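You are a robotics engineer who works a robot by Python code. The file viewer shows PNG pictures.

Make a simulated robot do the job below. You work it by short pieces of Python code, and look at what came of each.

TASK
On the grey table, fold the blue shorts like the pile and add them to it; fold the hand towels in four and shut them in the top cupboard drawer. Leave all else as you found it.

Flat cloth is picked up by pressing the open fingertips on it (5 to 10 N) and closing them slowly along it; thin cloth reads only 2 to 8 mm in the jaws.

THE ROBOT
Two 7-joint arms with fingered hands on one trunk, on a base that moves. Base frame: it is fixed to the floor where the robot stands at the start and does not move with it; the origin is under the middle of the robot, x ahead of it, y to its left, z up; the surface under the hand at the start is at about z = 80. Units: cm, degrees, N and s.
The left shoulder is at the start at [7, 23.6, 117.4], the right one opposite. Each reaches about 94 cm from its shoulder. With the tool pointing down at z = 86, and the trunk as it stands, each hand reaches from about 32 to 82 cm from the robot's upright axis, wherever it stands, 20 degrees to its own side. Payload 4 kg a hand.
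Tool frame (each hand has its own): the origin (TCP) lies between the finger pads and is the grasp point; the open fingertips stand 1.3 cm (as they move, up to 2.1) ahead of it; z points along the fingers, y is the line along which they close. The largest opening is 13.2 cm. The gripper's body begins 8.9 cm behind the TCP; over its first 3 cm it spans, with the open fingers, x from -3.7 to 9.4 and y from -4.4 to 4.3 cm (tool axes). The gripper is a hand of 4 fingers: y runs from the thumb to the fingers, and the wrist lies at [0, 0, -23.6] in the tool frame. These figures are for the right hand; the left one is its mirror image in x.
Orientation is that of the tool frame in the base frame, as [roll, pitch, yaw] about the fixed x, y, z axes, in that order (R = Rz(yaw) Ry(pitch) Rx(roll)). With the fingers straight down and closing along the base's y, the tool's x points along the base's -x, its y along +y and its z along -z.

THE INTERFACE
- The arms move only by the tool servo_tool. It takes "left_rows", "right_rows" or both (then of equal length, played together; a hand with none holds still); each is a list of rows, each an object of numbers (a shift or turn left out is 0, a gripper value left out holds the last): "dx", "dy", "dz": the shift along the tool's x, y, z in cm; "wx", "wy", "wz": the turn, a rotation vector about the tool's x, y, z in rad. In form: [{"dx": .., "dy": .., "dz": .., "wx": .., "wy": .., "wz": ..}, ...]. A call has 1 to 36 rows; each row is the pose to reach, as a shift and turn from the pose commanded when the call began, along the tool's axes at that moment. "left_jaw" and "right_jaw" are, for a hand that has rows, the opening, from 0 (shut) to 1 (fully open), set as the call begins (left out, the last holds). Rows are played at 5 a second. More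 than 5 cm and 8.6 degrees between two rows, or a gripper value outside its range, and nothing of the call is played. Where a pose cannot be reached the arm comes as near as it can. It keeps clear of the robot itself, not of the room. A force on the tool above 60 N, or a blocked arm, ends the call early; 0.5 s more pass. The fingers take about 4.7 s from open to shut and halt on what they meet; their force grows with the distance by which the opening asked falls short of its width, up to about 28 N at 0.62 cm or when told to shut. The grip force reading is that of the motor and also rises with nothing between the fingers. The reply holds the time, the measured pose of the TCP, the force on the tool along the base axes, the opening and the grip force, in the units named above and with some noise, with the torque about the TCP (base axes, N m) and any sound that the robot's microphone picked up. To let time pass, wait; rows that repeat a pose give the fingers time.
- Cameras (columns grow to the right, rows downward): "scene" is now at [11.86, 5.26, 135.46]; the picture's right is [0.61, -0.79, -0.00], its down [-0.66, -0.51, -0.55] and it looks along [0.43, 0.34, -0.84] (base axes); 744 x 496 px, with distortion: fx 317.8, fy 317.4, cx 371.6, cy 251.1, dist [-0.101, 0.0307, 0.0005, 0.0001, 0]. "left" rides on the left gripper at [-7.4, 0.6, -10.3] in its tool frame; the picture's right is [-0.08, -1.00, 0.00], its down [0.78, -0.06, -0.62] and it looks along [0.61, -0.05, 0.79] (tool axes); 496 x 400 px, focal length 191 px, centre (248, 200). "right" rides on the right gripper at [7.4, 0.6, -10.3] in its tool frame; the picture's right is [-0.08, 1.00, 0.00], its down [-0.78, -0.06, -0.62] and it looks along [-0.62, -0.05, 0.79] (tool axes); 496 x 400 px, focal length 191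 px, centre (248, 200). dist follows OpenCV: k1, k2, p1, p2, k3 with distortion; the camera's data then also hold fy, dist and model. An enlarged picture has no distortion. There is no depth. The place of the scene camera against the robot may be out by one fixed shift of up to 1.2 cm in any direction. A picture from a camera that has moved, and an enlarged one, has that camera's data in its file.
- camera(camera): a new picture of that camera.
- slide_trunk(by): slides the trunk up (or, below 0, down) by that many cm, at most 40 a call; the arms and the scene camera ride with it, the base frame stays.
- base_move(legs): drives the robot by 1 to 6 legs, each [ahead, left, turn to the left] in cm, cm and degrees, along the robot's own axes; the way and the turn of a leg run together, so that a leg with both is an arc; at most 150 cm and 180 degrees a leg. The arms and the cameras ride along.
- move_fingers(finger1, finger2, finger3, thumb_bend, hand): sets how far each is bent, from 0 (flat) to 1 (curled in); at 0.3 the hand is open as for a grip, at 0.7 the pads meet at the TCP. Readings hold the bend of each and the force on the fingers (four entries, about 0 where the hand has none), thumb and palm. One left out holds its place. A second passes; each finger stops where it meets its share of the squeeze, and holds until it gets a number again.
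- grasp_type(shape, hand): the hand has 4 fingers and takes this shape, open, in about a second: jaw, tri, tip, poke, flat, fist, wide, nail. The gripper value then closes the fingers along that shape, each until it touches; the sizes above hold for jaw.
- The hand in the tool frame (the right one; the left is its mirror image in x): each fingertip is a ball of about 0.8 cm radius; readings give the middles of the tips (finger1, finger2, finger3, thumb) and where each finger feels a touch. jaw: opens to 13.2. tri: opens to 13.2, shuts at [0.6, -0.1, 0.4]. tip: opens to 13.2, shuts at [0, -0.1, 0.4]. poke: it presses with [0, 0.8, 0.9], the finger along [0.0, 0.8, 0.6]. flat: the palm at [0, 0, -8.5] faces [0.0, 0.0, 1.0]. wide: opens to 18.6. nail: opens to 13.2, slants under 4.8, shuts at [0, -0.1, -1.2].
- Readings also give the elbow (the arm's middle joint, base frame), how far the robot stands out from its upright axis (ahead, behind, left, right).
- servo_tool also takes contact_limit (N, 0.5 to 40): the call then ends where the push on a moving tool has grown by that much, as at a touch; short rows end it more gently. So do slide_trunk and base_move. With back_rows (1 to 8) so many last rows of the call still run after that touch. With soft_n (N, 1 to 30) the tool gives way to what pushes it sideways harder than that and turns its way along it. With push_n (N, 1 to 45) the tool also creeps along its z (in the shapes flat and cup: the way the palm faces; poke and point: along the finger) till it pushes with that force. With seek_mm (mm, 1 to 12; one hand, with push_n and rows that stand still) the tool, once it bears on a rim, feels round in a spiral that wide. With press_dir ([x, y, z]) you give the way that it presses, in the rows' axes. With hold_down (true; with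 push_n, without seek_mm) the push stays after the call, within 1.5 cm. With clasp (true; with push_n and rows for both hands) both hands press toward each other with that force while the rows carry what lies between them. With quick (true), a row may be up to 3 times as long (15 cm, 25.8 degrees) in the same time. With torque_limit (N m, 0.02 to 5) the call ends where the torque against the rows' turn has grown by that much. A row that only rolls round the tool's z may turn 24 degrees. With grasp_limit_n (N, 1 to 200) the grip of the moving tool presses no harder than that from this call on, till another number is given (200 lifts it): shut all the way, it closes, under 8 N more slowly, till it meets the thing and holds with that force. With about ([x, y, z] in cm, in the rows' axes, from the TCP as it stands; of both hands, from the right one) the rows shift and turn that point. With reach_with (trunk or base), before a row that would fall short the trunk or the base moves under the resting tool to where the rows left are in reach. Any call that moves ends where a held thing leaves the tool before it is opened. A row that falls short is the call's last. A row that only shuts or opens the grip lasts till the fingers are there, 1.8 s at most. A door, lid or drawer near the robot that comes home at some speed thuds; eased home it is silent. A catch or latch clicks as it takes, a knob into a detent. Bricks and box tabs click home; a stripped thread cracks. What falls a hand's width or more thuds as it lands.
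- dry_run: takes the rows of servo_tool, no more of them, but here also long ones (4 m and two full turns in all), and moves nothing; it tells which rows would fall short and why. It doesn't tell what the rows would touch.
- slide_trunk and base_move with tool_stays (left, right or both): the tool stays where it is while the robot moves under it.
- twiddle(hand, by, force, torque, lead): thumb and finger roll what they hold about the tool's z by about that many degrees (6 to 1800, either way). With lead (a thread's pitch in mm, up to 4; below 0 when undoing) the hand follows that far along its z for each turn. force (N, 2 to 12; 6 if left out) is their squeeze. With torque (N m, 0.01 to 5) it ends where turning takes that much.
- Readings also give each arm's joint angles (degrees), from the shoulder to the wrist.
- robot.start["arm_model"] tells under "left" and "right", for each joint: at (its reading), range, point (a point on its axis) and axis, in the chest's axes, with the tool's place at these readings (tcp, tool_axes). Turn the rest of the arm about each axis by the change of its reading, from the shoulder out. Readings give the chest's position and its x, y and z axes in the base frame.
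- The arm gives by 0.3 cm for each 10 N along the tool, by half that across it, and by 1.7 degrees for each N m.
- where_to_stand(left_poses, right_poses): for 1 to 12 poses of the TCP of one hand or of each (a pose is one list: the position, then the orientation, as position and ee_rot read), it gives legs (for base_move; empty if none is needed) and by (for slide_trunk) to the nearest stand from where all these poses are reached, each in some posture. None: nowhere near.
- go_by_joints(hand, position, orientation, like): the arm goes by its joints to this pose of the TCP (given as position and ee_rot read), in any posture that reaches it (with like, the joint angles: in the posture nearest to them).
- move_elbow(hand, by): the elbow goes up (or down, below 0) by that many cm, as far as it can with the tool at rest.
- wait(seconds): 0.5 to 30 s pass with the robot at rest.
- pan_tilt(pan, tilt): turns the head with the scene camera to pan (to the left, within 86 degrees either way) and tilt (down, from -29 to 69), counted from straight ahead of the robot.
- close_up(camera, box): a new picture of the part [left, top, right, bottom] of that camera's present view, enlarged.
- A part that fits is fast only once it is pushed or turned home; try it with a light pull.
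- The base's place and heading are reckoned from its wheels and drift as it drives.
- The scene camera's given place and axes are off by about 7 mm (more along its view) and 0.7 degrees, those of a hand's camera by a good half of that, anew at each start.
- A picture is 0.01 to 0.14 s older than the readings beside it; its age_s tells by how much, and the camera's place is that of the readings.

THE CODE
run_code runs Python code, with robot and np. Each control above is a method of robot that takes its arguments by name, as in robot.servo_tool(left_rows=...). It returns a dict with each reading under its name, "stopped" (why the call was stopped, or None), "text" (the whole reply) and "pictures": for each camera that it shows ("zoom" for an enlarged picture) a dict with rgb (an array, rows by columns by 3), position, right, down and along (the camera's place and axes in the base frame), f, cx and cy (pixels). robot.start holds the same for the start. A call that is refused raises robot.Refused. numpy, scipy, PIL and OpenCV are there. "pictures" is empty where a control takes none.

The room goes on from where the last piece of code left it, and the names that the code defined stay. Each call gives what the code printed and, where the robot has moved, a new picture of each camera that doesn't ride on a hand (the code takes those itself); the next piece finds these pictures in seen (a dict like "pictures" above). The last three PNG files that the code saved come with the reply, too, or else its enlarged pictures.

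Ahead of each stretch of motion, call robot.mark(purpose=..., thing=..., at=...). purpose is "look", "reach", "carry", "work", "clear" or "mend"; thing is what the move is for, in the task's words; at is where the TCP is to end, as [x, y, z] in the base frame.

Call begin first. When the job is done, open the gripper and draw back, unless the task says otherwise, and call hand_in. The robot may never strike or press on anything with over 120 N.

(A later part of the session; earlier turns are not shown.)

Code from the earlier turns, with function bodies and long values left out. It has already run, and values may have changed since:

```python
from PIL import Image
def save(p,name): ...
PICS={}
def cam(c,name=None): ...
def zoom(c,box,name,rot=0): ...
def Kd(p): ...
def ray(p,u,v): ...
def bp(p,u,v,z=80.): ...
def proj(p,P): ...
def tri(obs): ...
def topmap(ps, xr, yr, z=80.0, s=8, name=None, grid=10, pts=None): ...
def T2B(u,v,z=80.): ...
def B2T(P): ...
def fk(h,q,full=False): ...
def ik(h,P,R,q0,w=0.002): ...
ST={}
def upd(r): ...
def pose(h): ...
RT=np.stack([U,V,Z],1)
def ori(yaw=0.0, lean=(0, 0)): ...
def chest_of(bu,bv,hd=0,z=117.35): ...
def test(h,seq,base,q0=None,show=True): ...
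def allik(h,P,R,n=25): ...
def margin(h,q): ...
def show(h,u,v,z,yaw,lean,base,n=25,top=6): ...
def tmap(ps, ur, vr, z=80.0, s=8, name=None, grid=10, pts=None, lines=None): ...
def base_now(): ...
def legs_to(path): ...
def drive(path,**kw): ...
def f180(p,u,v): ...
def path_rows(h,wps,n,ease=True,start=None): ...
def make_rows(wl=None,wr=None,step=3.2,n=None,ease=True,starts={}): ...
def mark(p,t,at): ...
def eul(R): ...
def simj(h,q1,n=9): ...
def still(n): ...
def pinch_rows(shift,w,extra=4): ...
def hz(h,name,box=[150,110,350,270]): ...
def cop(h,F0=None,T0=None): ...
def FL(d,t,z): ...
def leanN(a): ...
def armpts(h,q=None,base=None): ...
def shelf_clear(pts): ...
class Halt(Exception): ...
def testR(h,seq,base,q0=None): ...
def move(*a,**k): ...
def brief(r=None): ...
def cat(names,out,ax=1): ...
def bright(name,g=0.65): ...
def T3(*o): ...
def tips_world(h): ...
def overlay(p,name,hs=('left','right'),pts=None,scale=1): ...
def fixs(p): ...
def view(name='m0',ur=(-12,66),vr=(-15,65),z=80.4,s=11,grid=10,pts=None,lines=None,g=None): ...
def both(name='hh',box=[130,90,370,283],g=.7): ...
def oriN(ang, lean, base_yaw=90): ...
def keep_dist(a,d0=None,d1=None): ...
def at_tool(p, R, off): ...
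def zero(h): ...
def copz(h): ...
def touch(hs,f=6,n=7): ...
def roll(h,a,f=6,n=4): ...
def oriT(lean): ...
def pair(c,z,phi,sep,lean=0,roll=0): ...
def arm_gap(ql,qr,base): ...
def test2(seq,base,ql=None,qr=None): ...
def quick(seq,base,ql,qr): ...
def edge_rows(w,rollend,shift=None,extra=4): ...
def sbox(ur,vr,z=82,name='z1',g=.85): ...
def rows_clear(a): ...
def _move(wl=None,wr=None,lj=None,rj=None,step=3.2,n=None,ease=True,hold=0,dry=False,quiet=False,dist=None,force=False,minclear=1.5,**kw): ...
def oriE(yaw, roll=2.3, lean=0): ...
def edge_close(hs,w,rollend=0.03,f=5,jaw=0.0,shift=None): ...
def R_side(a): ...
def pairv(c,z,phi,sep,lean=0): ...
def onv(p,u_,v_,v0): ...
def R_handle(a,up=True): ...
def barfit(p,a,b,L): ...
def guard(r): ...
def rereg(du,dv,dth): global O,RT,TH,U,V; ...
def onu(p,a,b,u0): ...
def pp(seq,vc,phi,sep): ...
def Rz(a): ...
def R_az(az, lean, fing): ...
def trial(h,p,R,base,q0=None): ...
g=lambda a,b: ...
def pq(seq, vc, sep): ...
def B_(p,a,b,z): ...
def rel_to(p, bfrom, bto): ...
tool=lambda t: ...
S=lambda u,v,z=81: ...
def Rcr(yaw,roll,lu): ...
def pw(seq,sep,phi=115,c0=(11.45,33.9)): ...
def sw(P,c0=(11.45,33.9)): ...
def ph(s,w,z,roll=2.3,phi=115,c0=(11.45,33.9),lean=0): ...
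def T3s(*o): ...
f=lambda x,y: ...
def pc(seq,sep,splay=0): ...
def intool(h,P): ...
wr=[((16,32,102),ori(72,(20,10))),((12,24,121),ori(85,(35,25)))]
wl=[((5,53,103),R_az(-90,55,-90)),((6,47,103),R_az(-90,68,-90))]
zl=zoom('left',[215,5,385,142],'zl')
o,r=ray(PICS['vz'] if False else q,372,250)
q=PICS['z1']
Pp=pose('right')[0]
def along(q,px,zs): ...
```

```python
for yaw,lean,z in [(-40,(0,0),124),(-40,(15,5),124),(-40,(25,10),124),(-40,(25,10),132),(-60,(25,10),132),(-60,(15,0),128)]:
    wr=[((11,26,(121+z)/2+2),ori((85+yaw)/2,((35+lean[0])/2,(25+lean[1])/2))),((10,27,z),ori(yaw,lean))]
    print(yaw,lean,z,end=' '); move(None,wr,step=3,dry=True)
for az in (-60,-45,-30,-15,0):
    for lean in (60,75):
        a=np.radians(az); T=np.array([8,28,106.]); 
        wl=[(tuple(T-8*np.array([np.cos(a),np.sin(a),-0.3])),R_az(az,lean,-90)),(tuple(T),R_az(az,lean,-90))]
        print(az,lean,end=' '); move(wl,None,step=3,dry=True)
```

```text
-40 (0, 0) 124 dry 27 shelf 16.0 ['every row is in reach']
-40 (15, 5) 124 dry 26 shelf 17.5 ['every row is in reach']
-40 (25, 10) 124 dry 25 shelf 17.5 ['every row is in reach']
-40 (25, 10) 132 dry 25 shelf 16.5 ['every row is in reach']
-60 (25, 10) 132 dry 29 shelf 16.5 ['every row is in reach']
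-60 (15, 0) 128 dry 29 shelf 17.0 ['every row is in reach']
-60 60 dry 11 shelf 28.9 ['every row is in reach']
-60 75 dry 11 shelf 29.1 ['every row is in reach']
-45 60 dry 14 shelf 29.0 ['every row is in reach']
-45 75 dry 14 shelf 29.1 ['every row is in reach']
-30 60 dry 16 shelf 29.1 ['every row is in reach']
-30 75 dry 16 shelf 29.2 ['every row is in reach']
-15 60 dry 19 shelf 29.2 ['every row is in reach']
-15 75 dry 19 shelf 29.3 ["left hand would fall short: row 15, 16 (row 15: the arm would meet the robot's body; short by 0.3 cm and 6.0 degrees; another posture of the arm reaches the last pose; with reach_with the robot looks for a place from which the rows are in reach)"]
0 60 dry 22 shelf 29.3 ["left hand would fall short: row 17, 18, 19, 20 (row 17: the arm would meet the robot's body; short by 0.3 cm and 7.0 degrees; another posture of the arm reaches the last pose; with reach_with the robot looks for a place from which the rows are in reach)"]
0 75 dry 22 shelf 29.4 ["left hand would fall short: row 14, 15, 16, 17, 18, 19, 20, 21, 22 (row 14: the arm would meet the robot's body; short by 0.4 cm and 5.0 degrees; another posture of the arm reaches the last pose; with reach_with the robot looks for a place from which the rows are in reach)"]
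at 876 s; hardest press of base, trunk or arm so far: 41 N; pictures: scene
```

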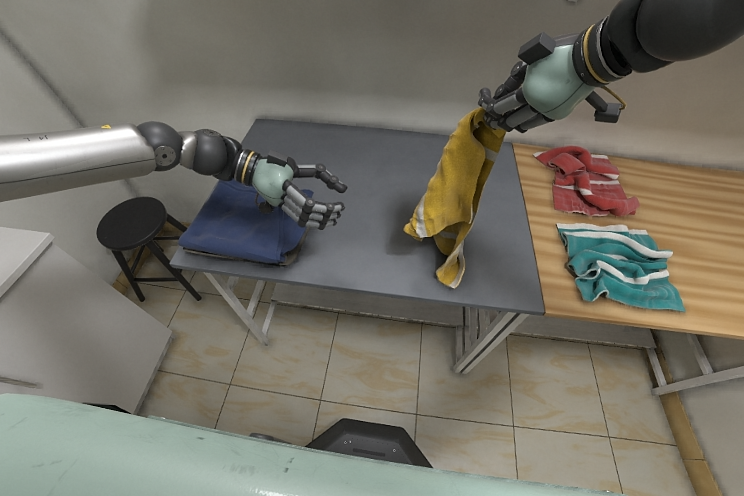

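```python
mark('mend','yellow hand towel',(12,27,133))
wr=[((12,25,131,),ori(55,(30,18))),((12,27,133),ori(0,(22,10))),((12,27,133),ori(-55,(15,3)))]
wl=[((4,47,107),R_az(-80,68,-90)),((2,46,111),R_az(-70,68,-90)),((0,45,113),R_az(-60,68,-90))]
r=move(wl,wr,step=3,dry=True)
if 'fall short' not in r['text']:
    move(wl,wr,step=3)
    a=cam('left','l0'); Image.fromarray(a['rgb']).resize((992,800)).save('l0.png')
    q=sbox((0,30),(12,42),z=108)
```

```text
dry 28 shelf 15.0 ['every row is in reach']
t 882.1 base [-47.3  35.5   0.2] chest z 126.7
  left [  0.  45. 113.] z [ 0.46 -0.8  -0.37] y [-0.87 -0.5  -0.  ] w 4.79 gf 0.1 F [ 0.3  1.8 -0.8] q [  98   81 -104  141  -17   -1   -4] shelf 33
  right [ 12.  27. 133.] z [ 0.26  0.05 -0.96] y [0.79 0.57 0.24] w 0.0 gf 27.2 F [-0.4 -0.5 -0.6] q [ 149    9 -125   75  -75   49  115] shelf 15
at 885 s; hardest press of base, trunk or arm so far: 41 N; pictures: scene, l0.png, z1.png
```

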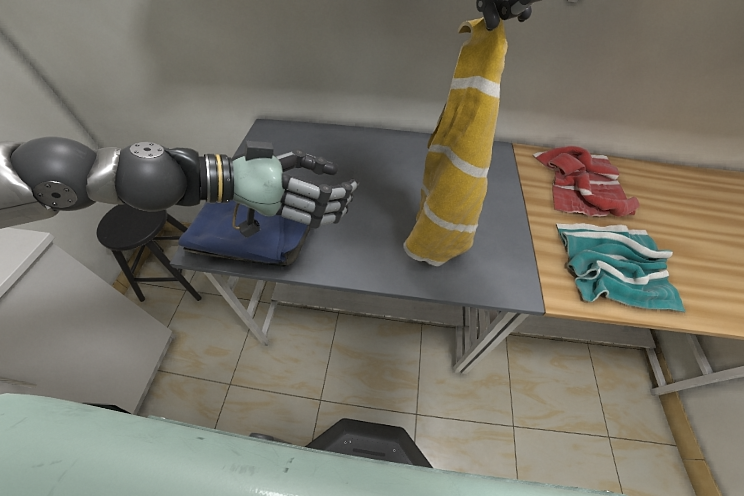

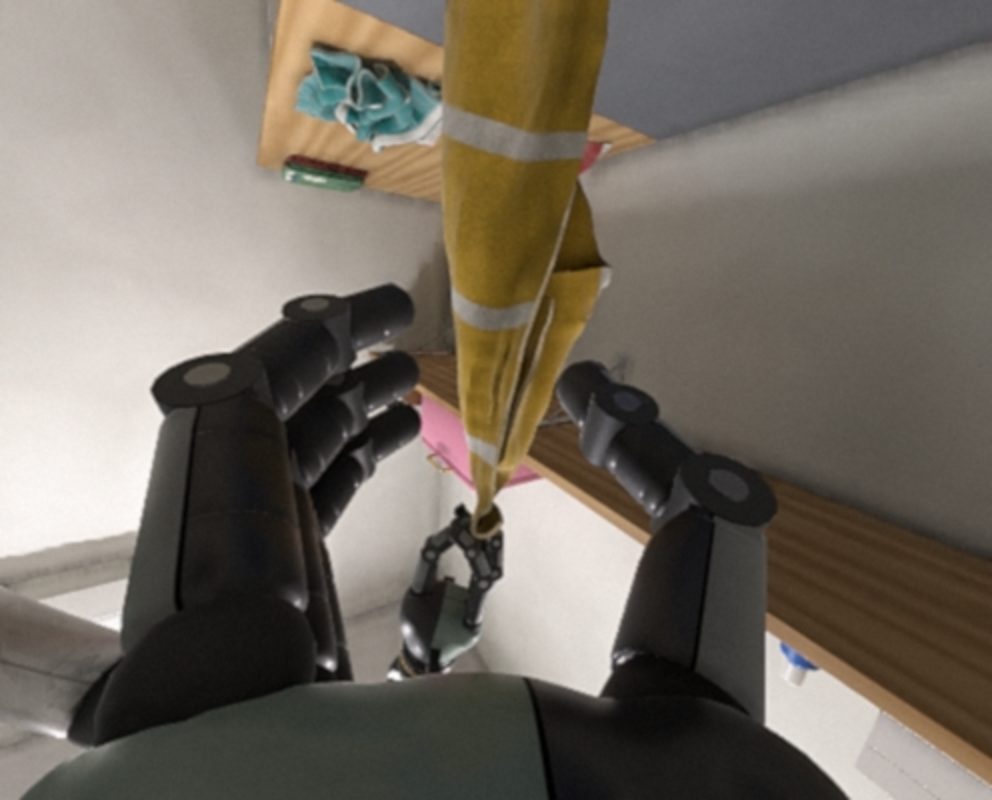

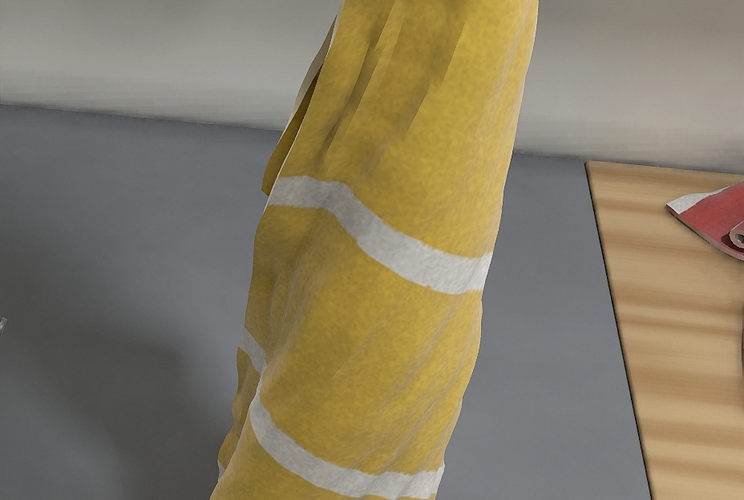

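```python
zl=zoom('left',[205,70,335,200],'zl'); bright('zl',0.7)
b=cam('right','r0'); x,y=proj(b,T2B(14,30,108)); print(x,y)
zr=zoom('right',[int(x-70),int(y-56),int(x+70),int(y+56)],'zr'); bright('zr',0.7)
q=fixs(zoom('scene',[410,90,470,170],'z1')); PICS['z1']=q; bright('z1',0.8)
```

```text
228.56454798642696 78.91997899900262
at 886 s; hardest press of base, trunk or arm so far: 41 N; pictures: r0.png, zr.png, z1.png
```

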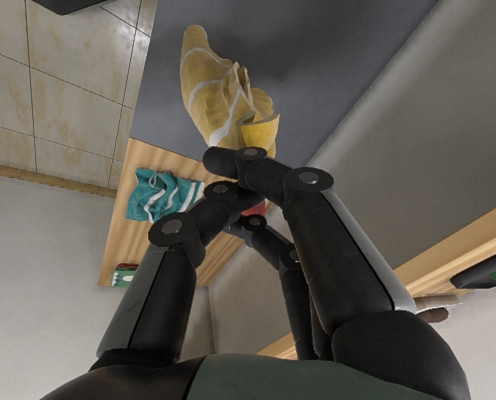

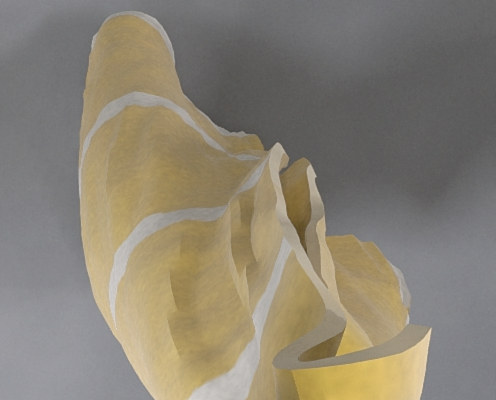

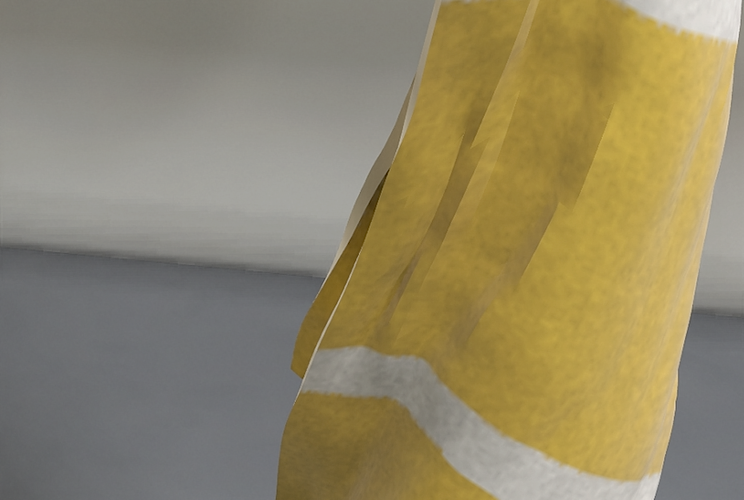

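View zl.png

```text
The path zl.png is not an absolute path, it should start with `/`. Maybe you meant /zl.png?
```

```python
import os; print(os.getcwd()); Image.open('zl.png').resize((992,800)).save('zl2.png')
```

```text
/workdir/runs/start0
at 886 s; hardest press of base, trunk or arm so far: 41 N; pictures: zl2.png
```

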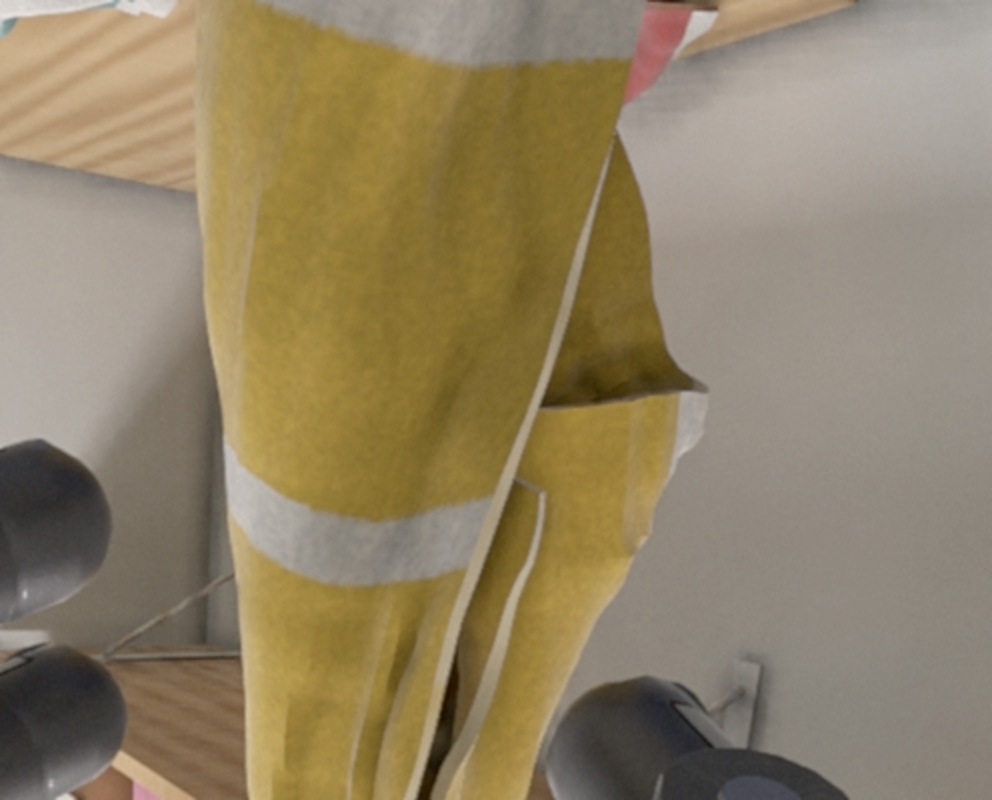

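```python
q=PICS['z1']
print('A1 l+r',T3((zl,271.5,246),(zr,310,166)),'l+s',T3((zl,271.5,246),(q,292,366)))
# long edge: match by epipolar search
def poly_tri(p1,pt,p2,poly):
    best=None
    poly=np.array(poly,float)
    for i in range(len(poly)-1):
        for t in np.linspace(0,1,25):
            x=poly[i]*(1-t)+poly[i+1]*t; X,e=tri([(p1,*pt),(p2,*x)])
            if best is None or e[0]<best[1]: best=(B2T(X).round(1),round(e[0],2),x.round(0))
    return best
longS=[(437,0),(410,100),(392,165),(360,250),(325,335),(300,392),(282,430)]
for pt in [(210,385),(225,330),(247,260),(265,205),(285,140)]:
    print('long',pt,poly_tri(zl,pt,q,longS))
shortS=[(413,75),(385,150),(350,225),(318,295),(300,330),(292,366)]
for pt in [(271,260),(263,288),(250,328),(235,365)]:
    print('short',pt,poly_tri(zl,pt,q,shortS))
print('stripe2 end l+r',T3((zl,243,265),(zr,268,165)))
print('bulge',T3((zl,352,196),(zr,405,290)))
```

```text
A1 l+r (array([ 14.3,  32. , 110.5]), array([0.8, 0.8])) l+s (array([ 13.5,  31.8, 110.4]), array([0.2, 0.2]))
long (210, 385) (array([ 11.1,  30.7, 117.7]), 0.01, array([381., 193.]))
long (225, 330) (array([ 11.5,  31.1, 114.6]), 0.0, array([344., 289.]))
long (247, 260) (array([ 12. ,  31.6, 111.1]), 0.0, array([303., 385.]))
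long (265, 205) (array([ 12.8,  31.8, 108.5]), 0.22, array([282., 430.]))
long (285, 140) (array([ 14.8,  31.3, 106. ]), 1.07, array([282., 430.]))
short (271, 260) (array([ 13.3,  31.9, 111. ]), 0.0, array([294., 358.]))
short (263, 288) (array([ 13. ,  31.9, 112.4]), 0.01, array([304., 323.]))
short (250, 328) (array([ 12.9,  31.4, 114.5]), 0.01, array([334., 260.]))
short (235, 365) (array([ 12.4,  31. , 116.6]), 0.01, array([360., 203.]))
stripe2 end l+r (array([ 12.7,  31.4, 111.4]), array([0.6, 0.6]))
bulge (array([ 22.1,  29.7, 107.5]), array([1., 1.]))
at 886 s; hardest press of base, trunk or arm so far: 41 N; pictures: none, as the robot has not moved
```

```python
for px in [(310,166),(303,158),(292,165),(280,173),(275,148),(262,170),(240,195),(225,210),(326,236),(352,236),(385,255),(405,285),(408,320)]:
    print(px,[B2T(bp(zr,*px,z)).round(1) for z in (110.4,108)])
zr2=zoom('right',[215,50,275,98],'zr2'); bright('zr2',0.9); Image.open('zr2.png').resize((992,800)).save('zr2b.png')
```

```text
(310, 166) [array([ 15. ,  32.5, 110.4]), array([ 15.7,  32.5, 108. ])]
(303, 158) [array([ 14.6,  32.6, 110.4]), array([ 15.3,  32.6, 108. ])]
(292, 165) [array([ 14.3,  32.2, 110.4]), array([ 15. ,  32.1, 108. ])]
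(280, 173) [array([ 14. ,  31.7, 110.4]), array([ 14.6,  31.6, 108. ])]
(275, 148) [array([ 13.4,  32.3, 110.4]), array([ 14. ,  32.3, 108. ])]
(262, 170) [array([ 13.3,  31.5, 110.4]), array([ 13.9,  31.3, 108. ])]
(240, 195) [array([ 12.9,  30.3, 110.4]), array([ 13.5,  30.1, 108. ])]
(225, 210) [array([ 12.6,  29.5, 110.4]), array([ 13.1,  29.2, 108. ])]
(326, 236) [array([ 16.9,  30.7, 110.4]), array([ 17.7,  30.5, 108. ])]
(352, 236) [array([ 17.9,  31.3, 110.4]), array([ 18.9,  31.1, 108. ])]
(385, 255) [array([ 19.7,  31.4, 110.4]), array([ 20.8,  31.2, 108. ])]
(405, 285) [array([ 21.3,  30.8, 110.4]), array([ 22.5,  30.6, 108. ])]
(408, 320) [array([ 22.4,  29.6, 110.4]), array([ 23.7,  29.3, 108. ])]
at 886 s; hardest press of base, trunk or arm so far: 41 N; pictures: zr2.png, zr2b.png
```

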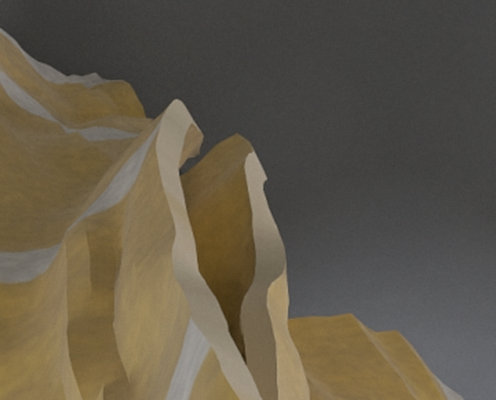

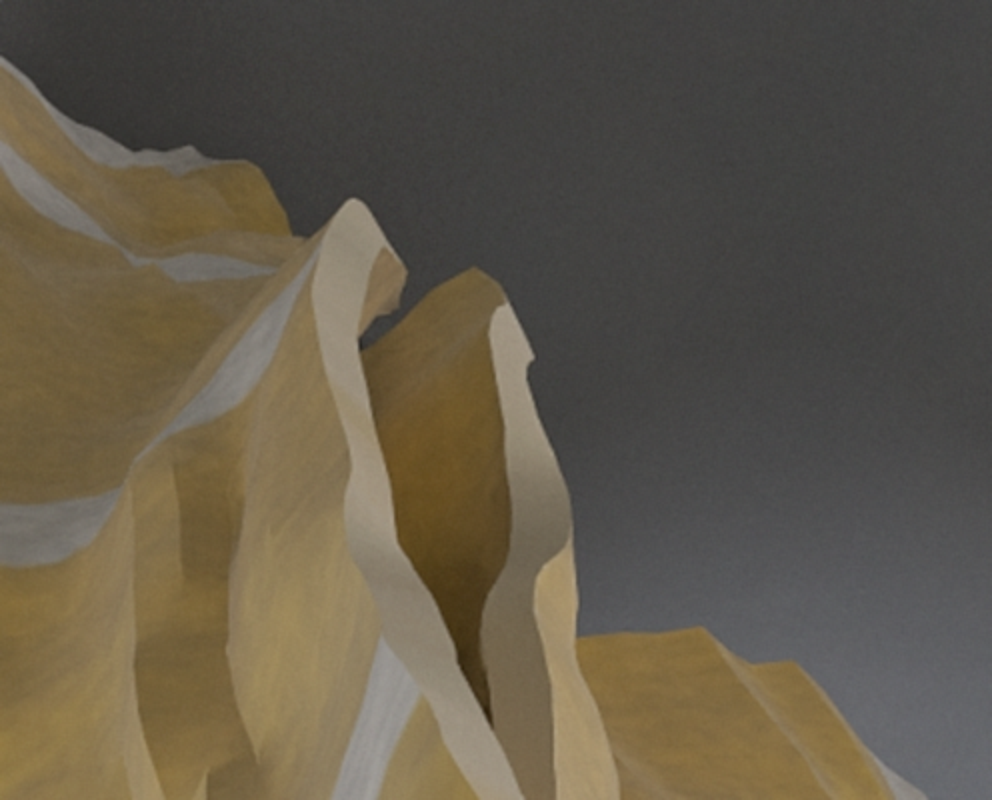

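```python
Rg=R_az(-113,88,-90)
slit=np.array([12.3,31.5,113.3])
pre=at_tool(slit,Rg,(0,1.8,0.5+2.8))
mark('reach','yellow hand towel',pre[0])
wl=[((9,43,113.3),R_az(-90,80,-90)),pre]
r=move(wl,None,step=2.6,dry=True)
if 'fall short' not in r['text']:
    move(wl,None,step=2.6,lj=0.15)
    zl=zoom('left',[188,120,308,240],'zl'); bright('zl',0.7); Image.open('zl.png').resize((992,800)).save('zl2.png')
    zr=zoom('right',[205,30,305,110],'zr'); bright('zr',0.9)
    q=fixs(zoom('scene',[395,85,465,165],'z1')); PICS['z1']=q; bright('z1',0.8)
    print(ST['left_fingertips'])
```

```text
dry 14 shelf 15.3 ['every row is in reach']
t 889.3 base [-47.3  35.5   0.2] chest z 126.7
  left [ 15.3  33.8 113.3] z [-0.39 -0.92 -0.04] y [-0.92  0.39  0.  ] w 1.98 gf 0.0 F [ 1.3  1.1 -1.4] q [ 83  25 -98  55   1  82 -12] shelf 15
  right [ 12.   26.9 133. ] z [ 0.26  0.05 -0.96] y [0.79 0.57 0.24] w 0.0 gf 28.0 F [-0.3 -0.4 -0.7] q [ 149    9 -124   75  -75   49  115] shelf 15
[[-2.3, 1.87, 0.51], [0.01, 1.82, 0.53], [2.28, 1.79, 0.49], [0.01, -1.9, 0.28]]
at 891 s; hardest press of base, trunk or arm so far: 41 N; pictures: scene, zl2.png, zr.png, z1.png
```

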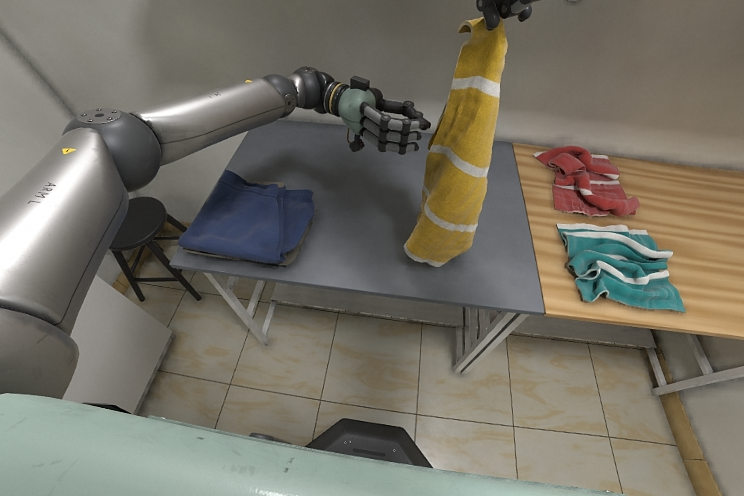

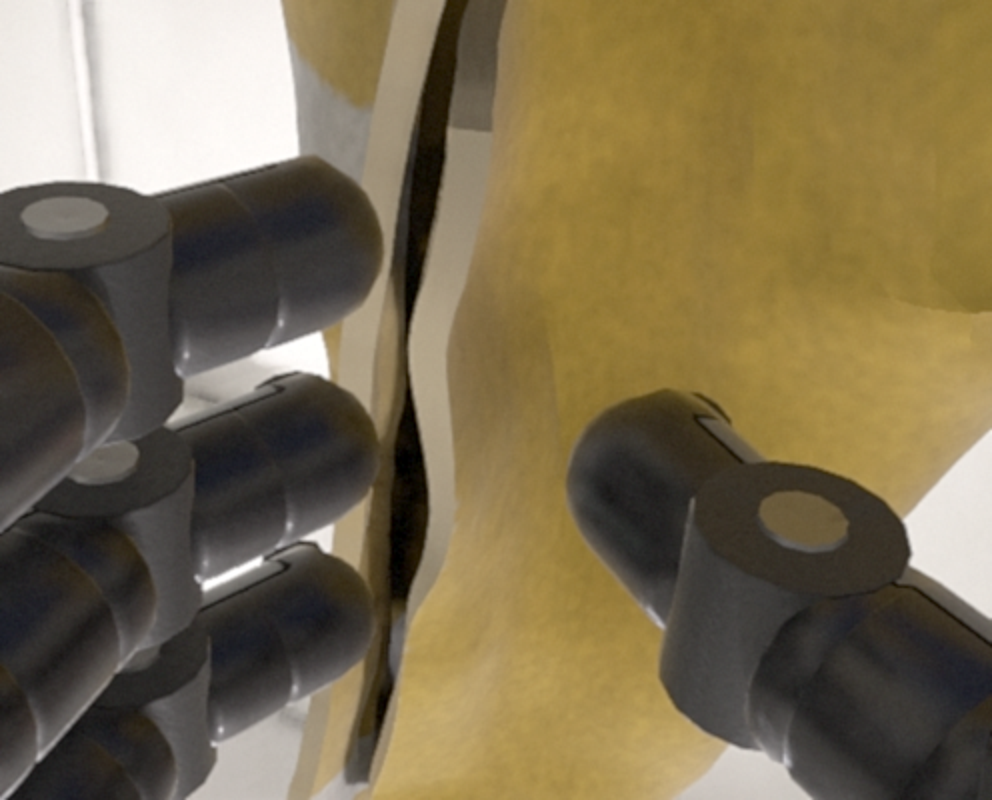

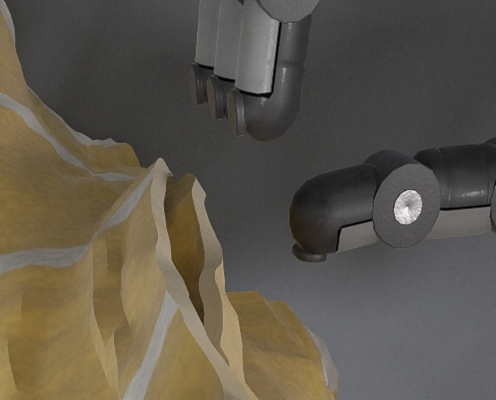

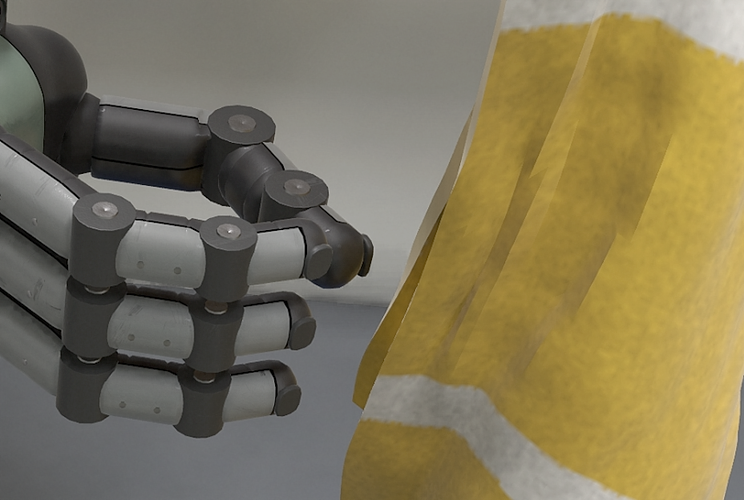

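```python
mark('mend','yellow hand towel',(19,33,119))
wr=[((6,15,134),ori(-55,(15,3))),((9,19,127),ori(-50,(18,8))),((14,26,121.5),ori(-45,(22,12))),((19,33,119),ori(-40,(25,15)))]
wl=[((17,44,113),R_az(-108,82,-90)),((17,50,111),R_az(-102,76,-90)),((17,54,108),R_az(-96,72,-90)),((17,56,106),R_az(-92,70,-90))]
r=move(wl,wr,step=2.6,dry=True)
if 'fall short' not in r['text']:
    move(wl,wr,step=2.6,lj=0.34)
    a=cam('left','l0'); Image.fromarray(np.rot90(a['rgb'],2)).resize((992,800)).save('l0.png')
    b=cam('right'); x,y=proj(b,T2B(19,34,97)); zr=zoom('right',[int(x-70),int(y-56),int(x+70),int(y+56)],'zr'); bright('zr',0.8)
    q=sbox((5,35),(20,48),z=100)
```

```text
dry 18 shelf 12.8 ['every row is in reach']
t 895.5 base [-47.3  35.5   0.2] chest z 126.7
  left [ 17.  56. 106.] z [-0.03 -0.94 -0.34] y [-1.    0.04  0.  ] w 4.46 gf 0.1 F [ 0.3  1.3 -1.1] q [  96   50 -121   68    0   71  -18] shelf 19
  right [ 18.9  33.2 119. ] z [ 0.42  0.25 -0.87] y [0.54 0.71 0.46] w 0.0 gf 28.2 F [-0.7 -0.6 -0.3] q [ 133   18 -121   90  -50   20  119] shelf 13
at 900 s; hardest press of base, trunk or arm so far: 41 N; pictures: scene, l0.png, zr.png, z1.png
```

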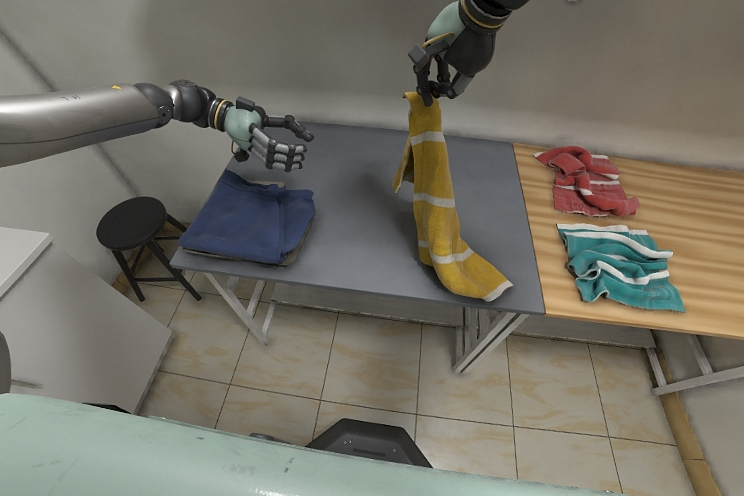

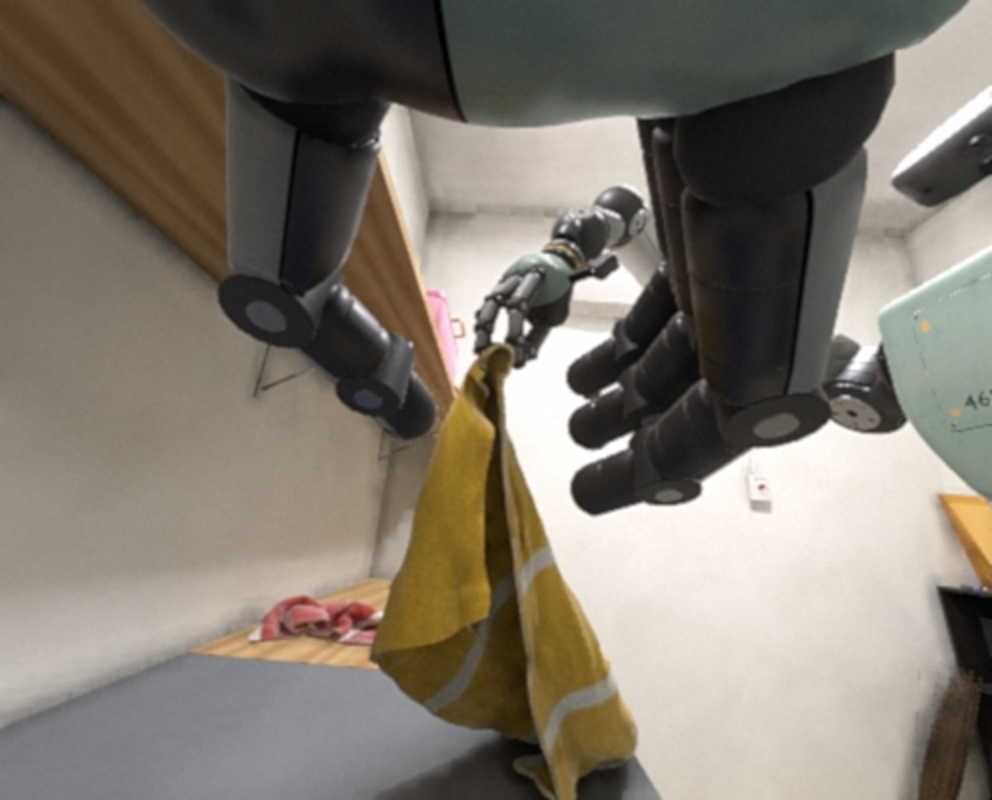

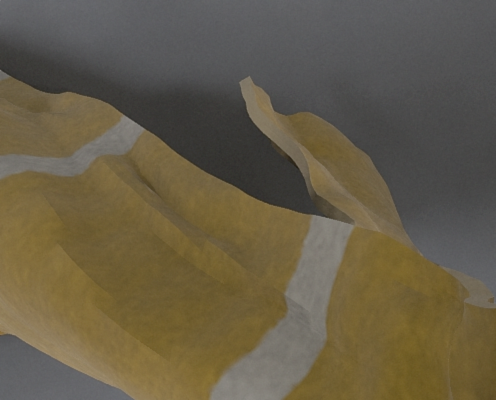

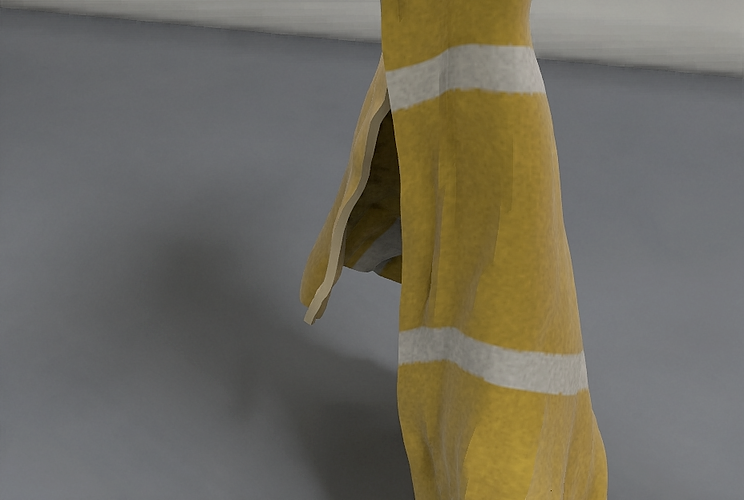

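```python
q=PICS['z1']; a=PICS['l0']
zl=zoom('left',[225,55,325,135],'zl',rot=180); bright('zl',0.7); Image.open('zl.png').resize((992,800)).save('zl2.png')
f2=lambda x,y:(495-x/2,399-y/2)
print('A1',T3((a,*f2(488,613)),(q,308,322)),T3((a,*f2(488,613)),(zr,245,78)),T3((q,308,322),(zr,245,78)))
lowR=[(245,78),(268,98),(275,112),(290,114),(305,112),(335,130),(370,158),(392,195),(410,240)]
for pt in [(475,622),(455,630),(420,645),(378,655)]:
    print(pt,poly_tri(a,f2(*pt),zr,lowR))
shortS=[(308,322),(330,270),(338,222),(362,180),(372,125),(388,90)]
for pt in [(488,590),(487,550),(485,490)]:
    print('short',pt,poly_tri(a,f2(*pt),q,shortS))
longS=[(386,70),(395,150),(401,230),(399,340),(400,420),(412,480)]
for pt in [(517,580),(527,660),(507,500)]:
    print('long',pt,poly_tri(a,f2(*pt),q,longS))
```

```text
A1 (array([16.5, 37.3, 96.4]), array([0., 0.])) (array([16.7, 37.2, 96.4]), array([0.2, 0.2])) (array([17. , 37.2, 95.9]), array([0., 0.]))
(475, 622) (array([17.4, 37.2, 95.7]), 0.0, array([255.,  86.]))
(455, 630) (array([18.8, 37.2, 95.1]), 0.0, array([282., 113.]))
(420, 645) (array([21. , 38.3, 94.3]), 0.01, array([335., 130.]))
(378, 655) (array([23.7, 38.4, 93.6]), 0.01, array([378., 172.]))
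short (488, 590) (array([16.6, 36.9, 97.8]), 0.0, array([318., 298.]))
short (487, 550) (array([ 16.9,  36.4, 100.5]), 0.02, array([333., 252.]))
short (485, 490) (array([ 17.5,  35.5, 105.1]), 0.01, array([365., 164.]))
long (517, 580) (array([14.3, 33. , 98.2]), 0.04, array([399., 335.]))
long (527, 660) (array([13. , 31.9, 92.2]), 0.01, array([405., 445.]))
long (507, 500) (array([ 15.6,  33.8, 104.5]), 0.01, array([399., 207.]))
at 900 s; hardest press of base, trunk or arm so far: 41 N; pictures: zl.png, zl2.png
```

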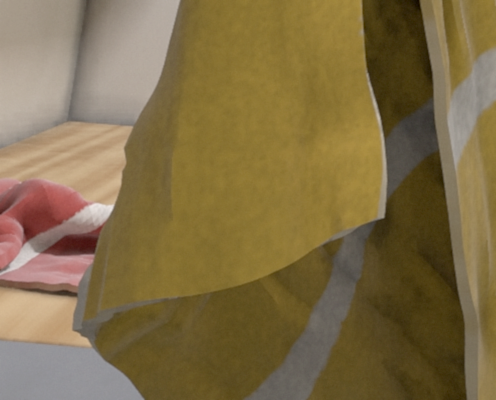

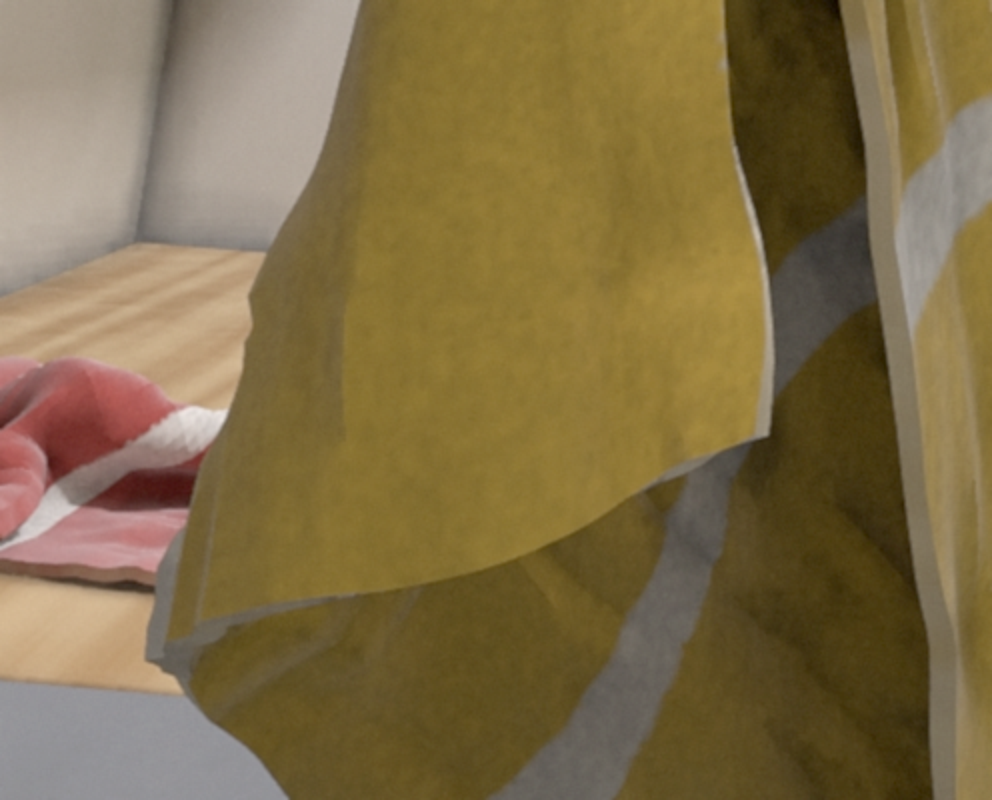

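```python
Rg=R_az(-24,68,-90); T=np.array([18.9,36.8,98.6]); zt=RT.T@Rg[:,2]
mark('reach','yellow hand towel',tuple(T))
wl=[((11,48,104),R_az(-58,68,-90)),(tuple(T-7*zt),Rg),(tuple(T-3.5*zt),Rg),(tuple(T),Rg)]
r=move(wl,None,step=2.2,dry=True)
if 'fall short' not in r['text']:
    move(wl,None,step=2.2,lj=0.27)
    zl=zoom('left',[150,90,350,251],'zl',rot=180); bright('zl',0.7)
    b=cam('right'); x,y=proj(b,T2B(19,36,97)); zr=zoom('right',[int(x-60),int(y-48),int(x+60),int(y+48)],'zr'); bright('zr',0.8)
    q=sbox((10,28),(28,46),z=99)
```

```text
dry 23 shelf 19.9 ['every row is in reach']
t 905.3 base [-47.3  35.5   0.2] chest z 126.6
  left [19.  36.8 98.5] z [ 0.85 -0.37 -0.38] y [-0.4  -0.92 -0.  ] w 3.5 gf 0.1 F [-0.5  1.3  0. ] q [  82   36 -113  111    8  -51    2] shelf 32
  right [ 19.   33.1 119. ] z [ 0.42  0.26 -0.87] y [0.54 0.71 0.46] w 0.0 gf 28.2 F [-0.7 -0.6 -0.6] q [ 133   18 -120   90  -50   21  119] shelf 13
at 906 s; hardest press of base, trunk or arm so far: 41 N; pictures: scene, zl.png, zr.png, z1.png
```

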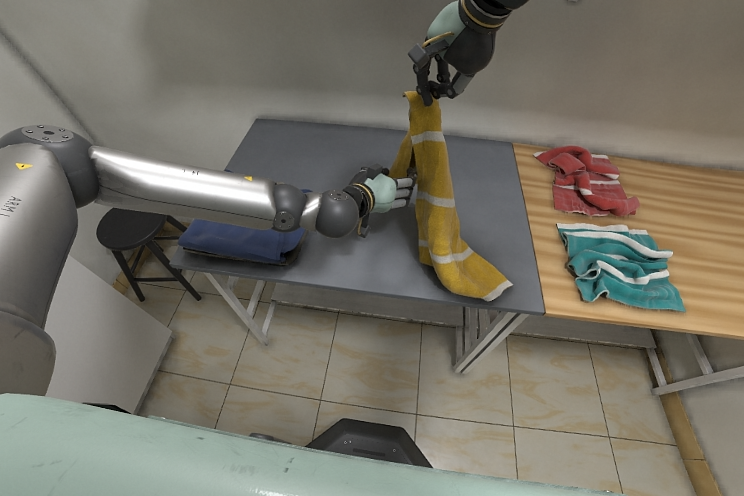

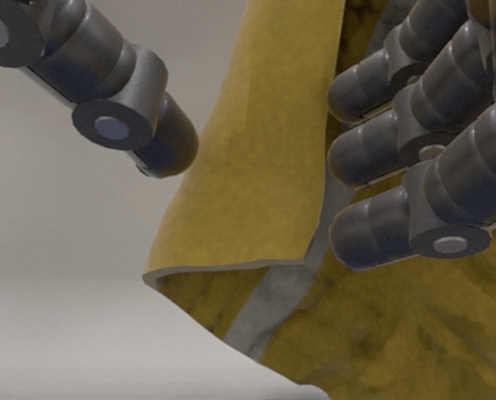

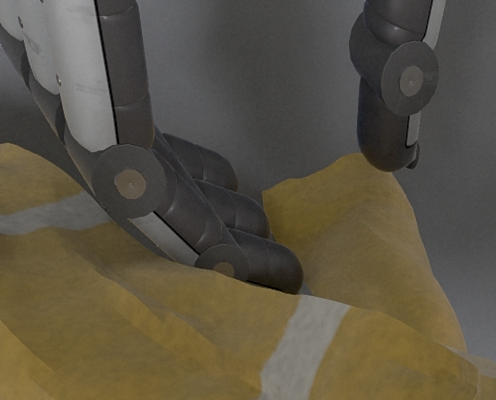

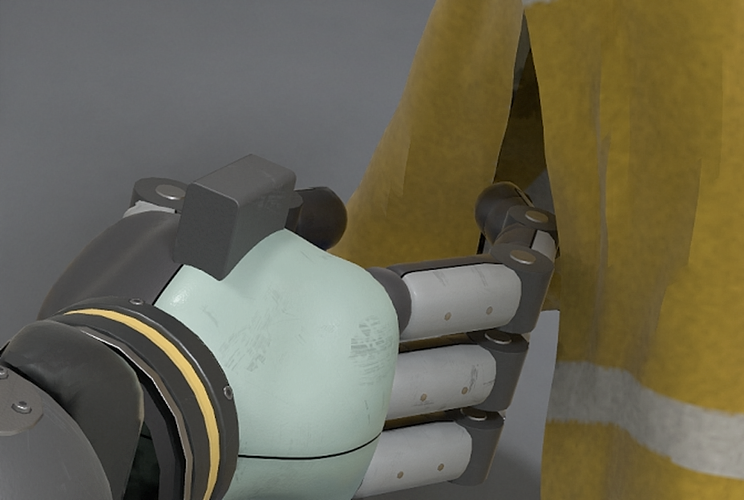

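```python
q=PICS['z1']
X,e=tri([(zl,*g(305,262)),(zr,263,190)]); print('corner',B2T(X).round(1),e,intool('left',X))
X,e=tri([(zl,*g(143,275)),(zr,362,152)]); print('bulge',B2T(X).round(1),e,intool('left',X))
rimS=[(524,12),(512,80),(500,150),(492,185),(480,250),(476,262)]
for pt in [(343,20),(335,70),(328,130),(324,190)]:
    r_=poly_tri(zl,g(*pt),q,rimS); print(pt,r_,intool('left',T2B(*r_[0])))
P,R=pose('left')
for t in ST['left_fingertips']: print(proj(zr,P+R@np.array(t)).round(0),proj(q,P+R@np.array(t)).round(0))
```

```text
corner [19.1 35.9 95.6] [0.8002665498850896, 0.8002665498850656] [-2.5  0.8  1.5]
bulge [21.6 39.3 94.9] [0.5408534693289877, 0.5408534693289804] [-2.8 -3.3  2.6]
(343, 20) (array([ 18.2,  34.5, 102.4]), 0.0, array([496., 169.])) [ 3.7  2.4 -1.3]
(335, 70) (array([ 18.5,  34.6, 100.9]), 0.01, array([488., 204.])) [ 2.4  2.2 -0.5]
(328, 130) (array([18.7, 34.6, 99.1]), 0.01, array([480., 250.])) [0.8 2.1 0.3]
(324, 190) (array([19.6, 34.5, 97.6]), 0.26, array([476., 262.])) [-0.3  1.9  1.7]
[183. 200.] [468. 352.]
[215. 249.] [492. 276.]
[249. 299.] [516. 200.]
[354. 160.] [327. 216.]
at 906 s; hardest press of base, trunk or arm so far: 41 N; pictures: none, as the robot has not moved
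```

```python
mark('mend','yellow hand towel',(11,46,99))
Rg=R_az(-30,68,-90)
wl=[((14,40.5,100),R_az(-26,68,-90)),((11,47,99),R_az(-36,68,-90))]
wr=[((19.3,33.8,118.5),ori(-46,(25,15))),((21,37.5,115.5),ori(-68,(25,15)))]
r=move(wl,wr,step=2,dry=True)
if 'fall short' not in r['text']:
    move(wl,wr,step=2,lj=0.33)
    zl=zoom('left',[150,50,350,211],'zl',rot=180); bright('zl',0.7)
    b=cam('right'); x,y=proj(b,T2B(20,40,94)); zr=zoom('right',[int(x-70),int(y-56),int(x+70),int(y+56)],'zr'); bright('zr',0.8)
    q=sbox((10,30),(28,50),z=96)
```

```text
dry 12 shelf 12.5 ['every row is in reach']
t 908.4 base [-47.3  35.5   0.2] chest z 126.6
  left [11.  47.1 99. ] z [ 0.75 -0.55 -0.37] y [-0.59 -0.81 -0.  ] w 4.26 gf 0.2 F [-0.6  1.5 -0.2] q [  87   62 -124  125   16  -28  -14] shelf 35
  right [ 21.   37.6 115.5] z [ 0.42  0.25 -0.87] y [0.82 0.31 0.48] w 0.0 gf 28.3 F [-0.6 -0.7 -0.5] q [ 124   12 -115   82  -54   16  145] shelf 13
at 909 s; hardest press of base, trunk or arm so far: 41 N; pictures: scene, zl.png, zr.png, z1.png
```

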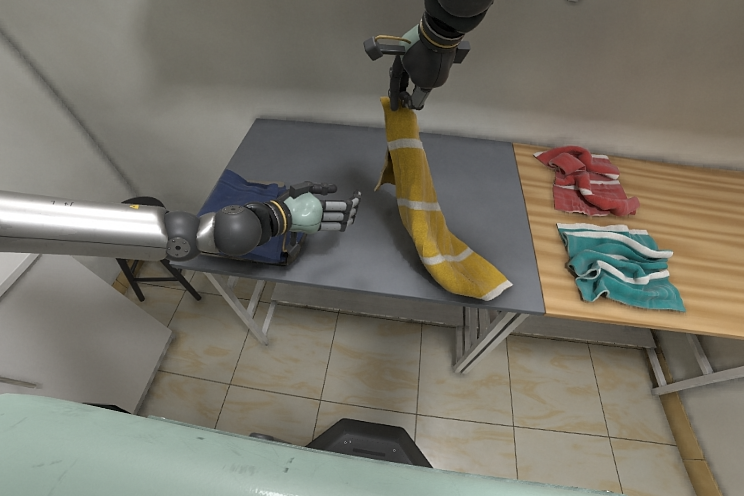

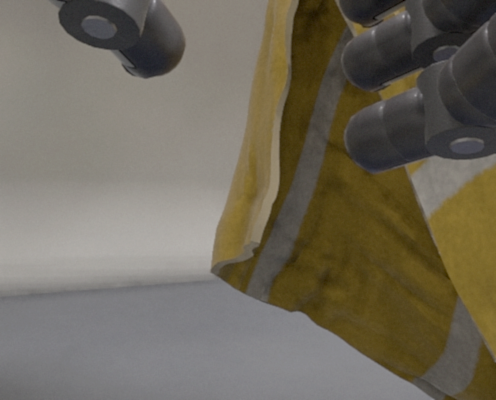

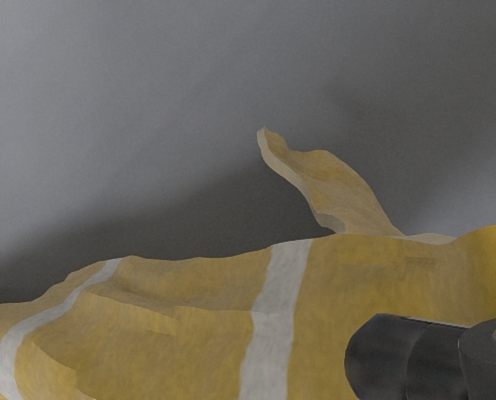

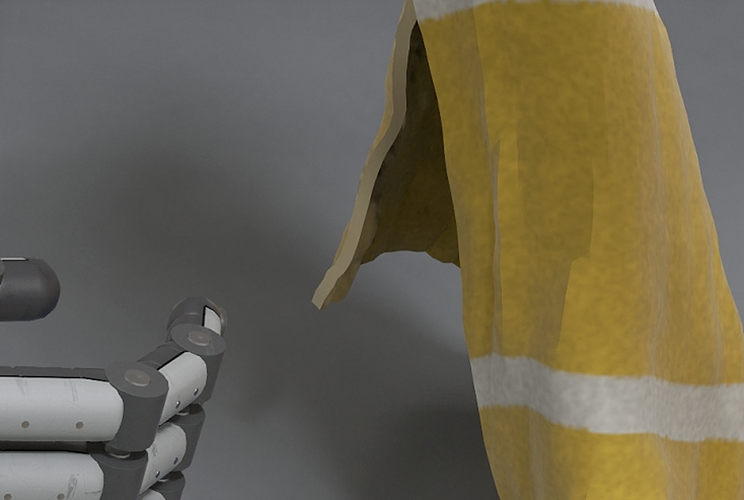

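```python
q=PICS['z1']
print('A1',T3((zl,*g(253,245)),(q,317,304)),T3((zl,*g(253,245)),(zr,262,130)))
rimS=[(317,304),(345,255),(365,190),(398,110),(400,50),(412,5)]
for pt in [(268,200),(277,150),(280,110),(288,70)]: print('short',poly_tri(zl,g(*pt),q,rimS))
lowR=[(262,128),(283,138),(290,150),(325,150),(352,168),(380,205),(400,232)]
for pt in [(248,257),(232,262),(213,268)]: print('low',poly_tri(zl,g(*pt),zr,lowR))
longS=[(415,15),(440,110),(458,230),(470,355),(482,430),(500,495)]
for pt in [(385,100),(407,168),(430,225)]: print('long',poly_tri(zl,g(*pt),q,longS))
```

```text
A1 (array([19.2, 41.4, 92.8]), array([0.4, 0.4])) (array([19.8, 41.8, 92.6]), array([1.1, 1.1]))
short (array([17.8, 41.4, 94.5]), 0.11, array([317., 304.]))
short (array([18.2, 40.6, 96.5]), 0.01, array([345., 255.]))
short (array([18.7, 40.2, 98.4]), 0.0, array([362., 201.]))
short (array([ 18.9,  39.7, 100.4]), 0.01, array([383., 147.]))
low (array([19.9, 41.9, 92.1]), 1.1, array([262., 128.]))
low (array([20.2, 42.2, 91.8]), 0.78, array([262., 128.]))
low (array([20.5, 42.5, 91.4]), 0.4, array([262., 128.]))
long (array([15.3, 36.8, 99. ]), 0.02, array([462., 272.]))
long (array([14.6, 36.3, 96.1]), 0.0, array([470., 358.]))
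long (array([14. , 35.7, 93.9]), 0.01, array([481., 424.]))
at 909 s; hardest press of base, trunk or arm so far: 41 N; pictures: none, as the robot has not moved
```

```python
Rg=R_az(-35,68,-90); T=np.array([20.7,39.8,95.3]); zt=RT.T@Rg[:,2]
mark('reach','yellow hand towel',tuple(T))
wl=[(tuple(T-6*zt),Rg),(tuple(T-3*zt),Rg),(tuple(T),Rg)]
move(wl,None,step=1.8,lj=0.28)
zl=zoom('left',[150,90,350,251],'zl',rot=180); bright('zl',0.7)
q=sbox((12,28),(32,48),z=96)
b=cam('right'); x,y=proj(b,T2B(20,40,95)); zr=zoom('right',[int(x-50),int(y-40),int(x+50),int(y+40)],'zr'); bright('zr',0.8)
```

```text
t 911.6 base [-47.3  35.5   0.2] chest z 126.7
  left [20.7 39.7 95.3] z [ 0.76 -0.53 -0.38] y [-0.57 -0.82  0.  ] w 3.7 gf 0.1 F [-0.6  1.6 -0.7] q [  84   41 -119  104   13  -28   -3] shelf 34
  right [ 21.   37.5 115.5] z [ 0.42  0.25 -0.87] y [0.82 0.31 0.48] w 0.0 gf 27.7 F [-0.5 -0.8 -0.5] q [ 124   12 -115   82  -54   15  145] shelf 13
at 912 s; hardest press of base, trunk or arm so far: 41 N; pictures: scene, zl.png, z1.png, zr.png
```

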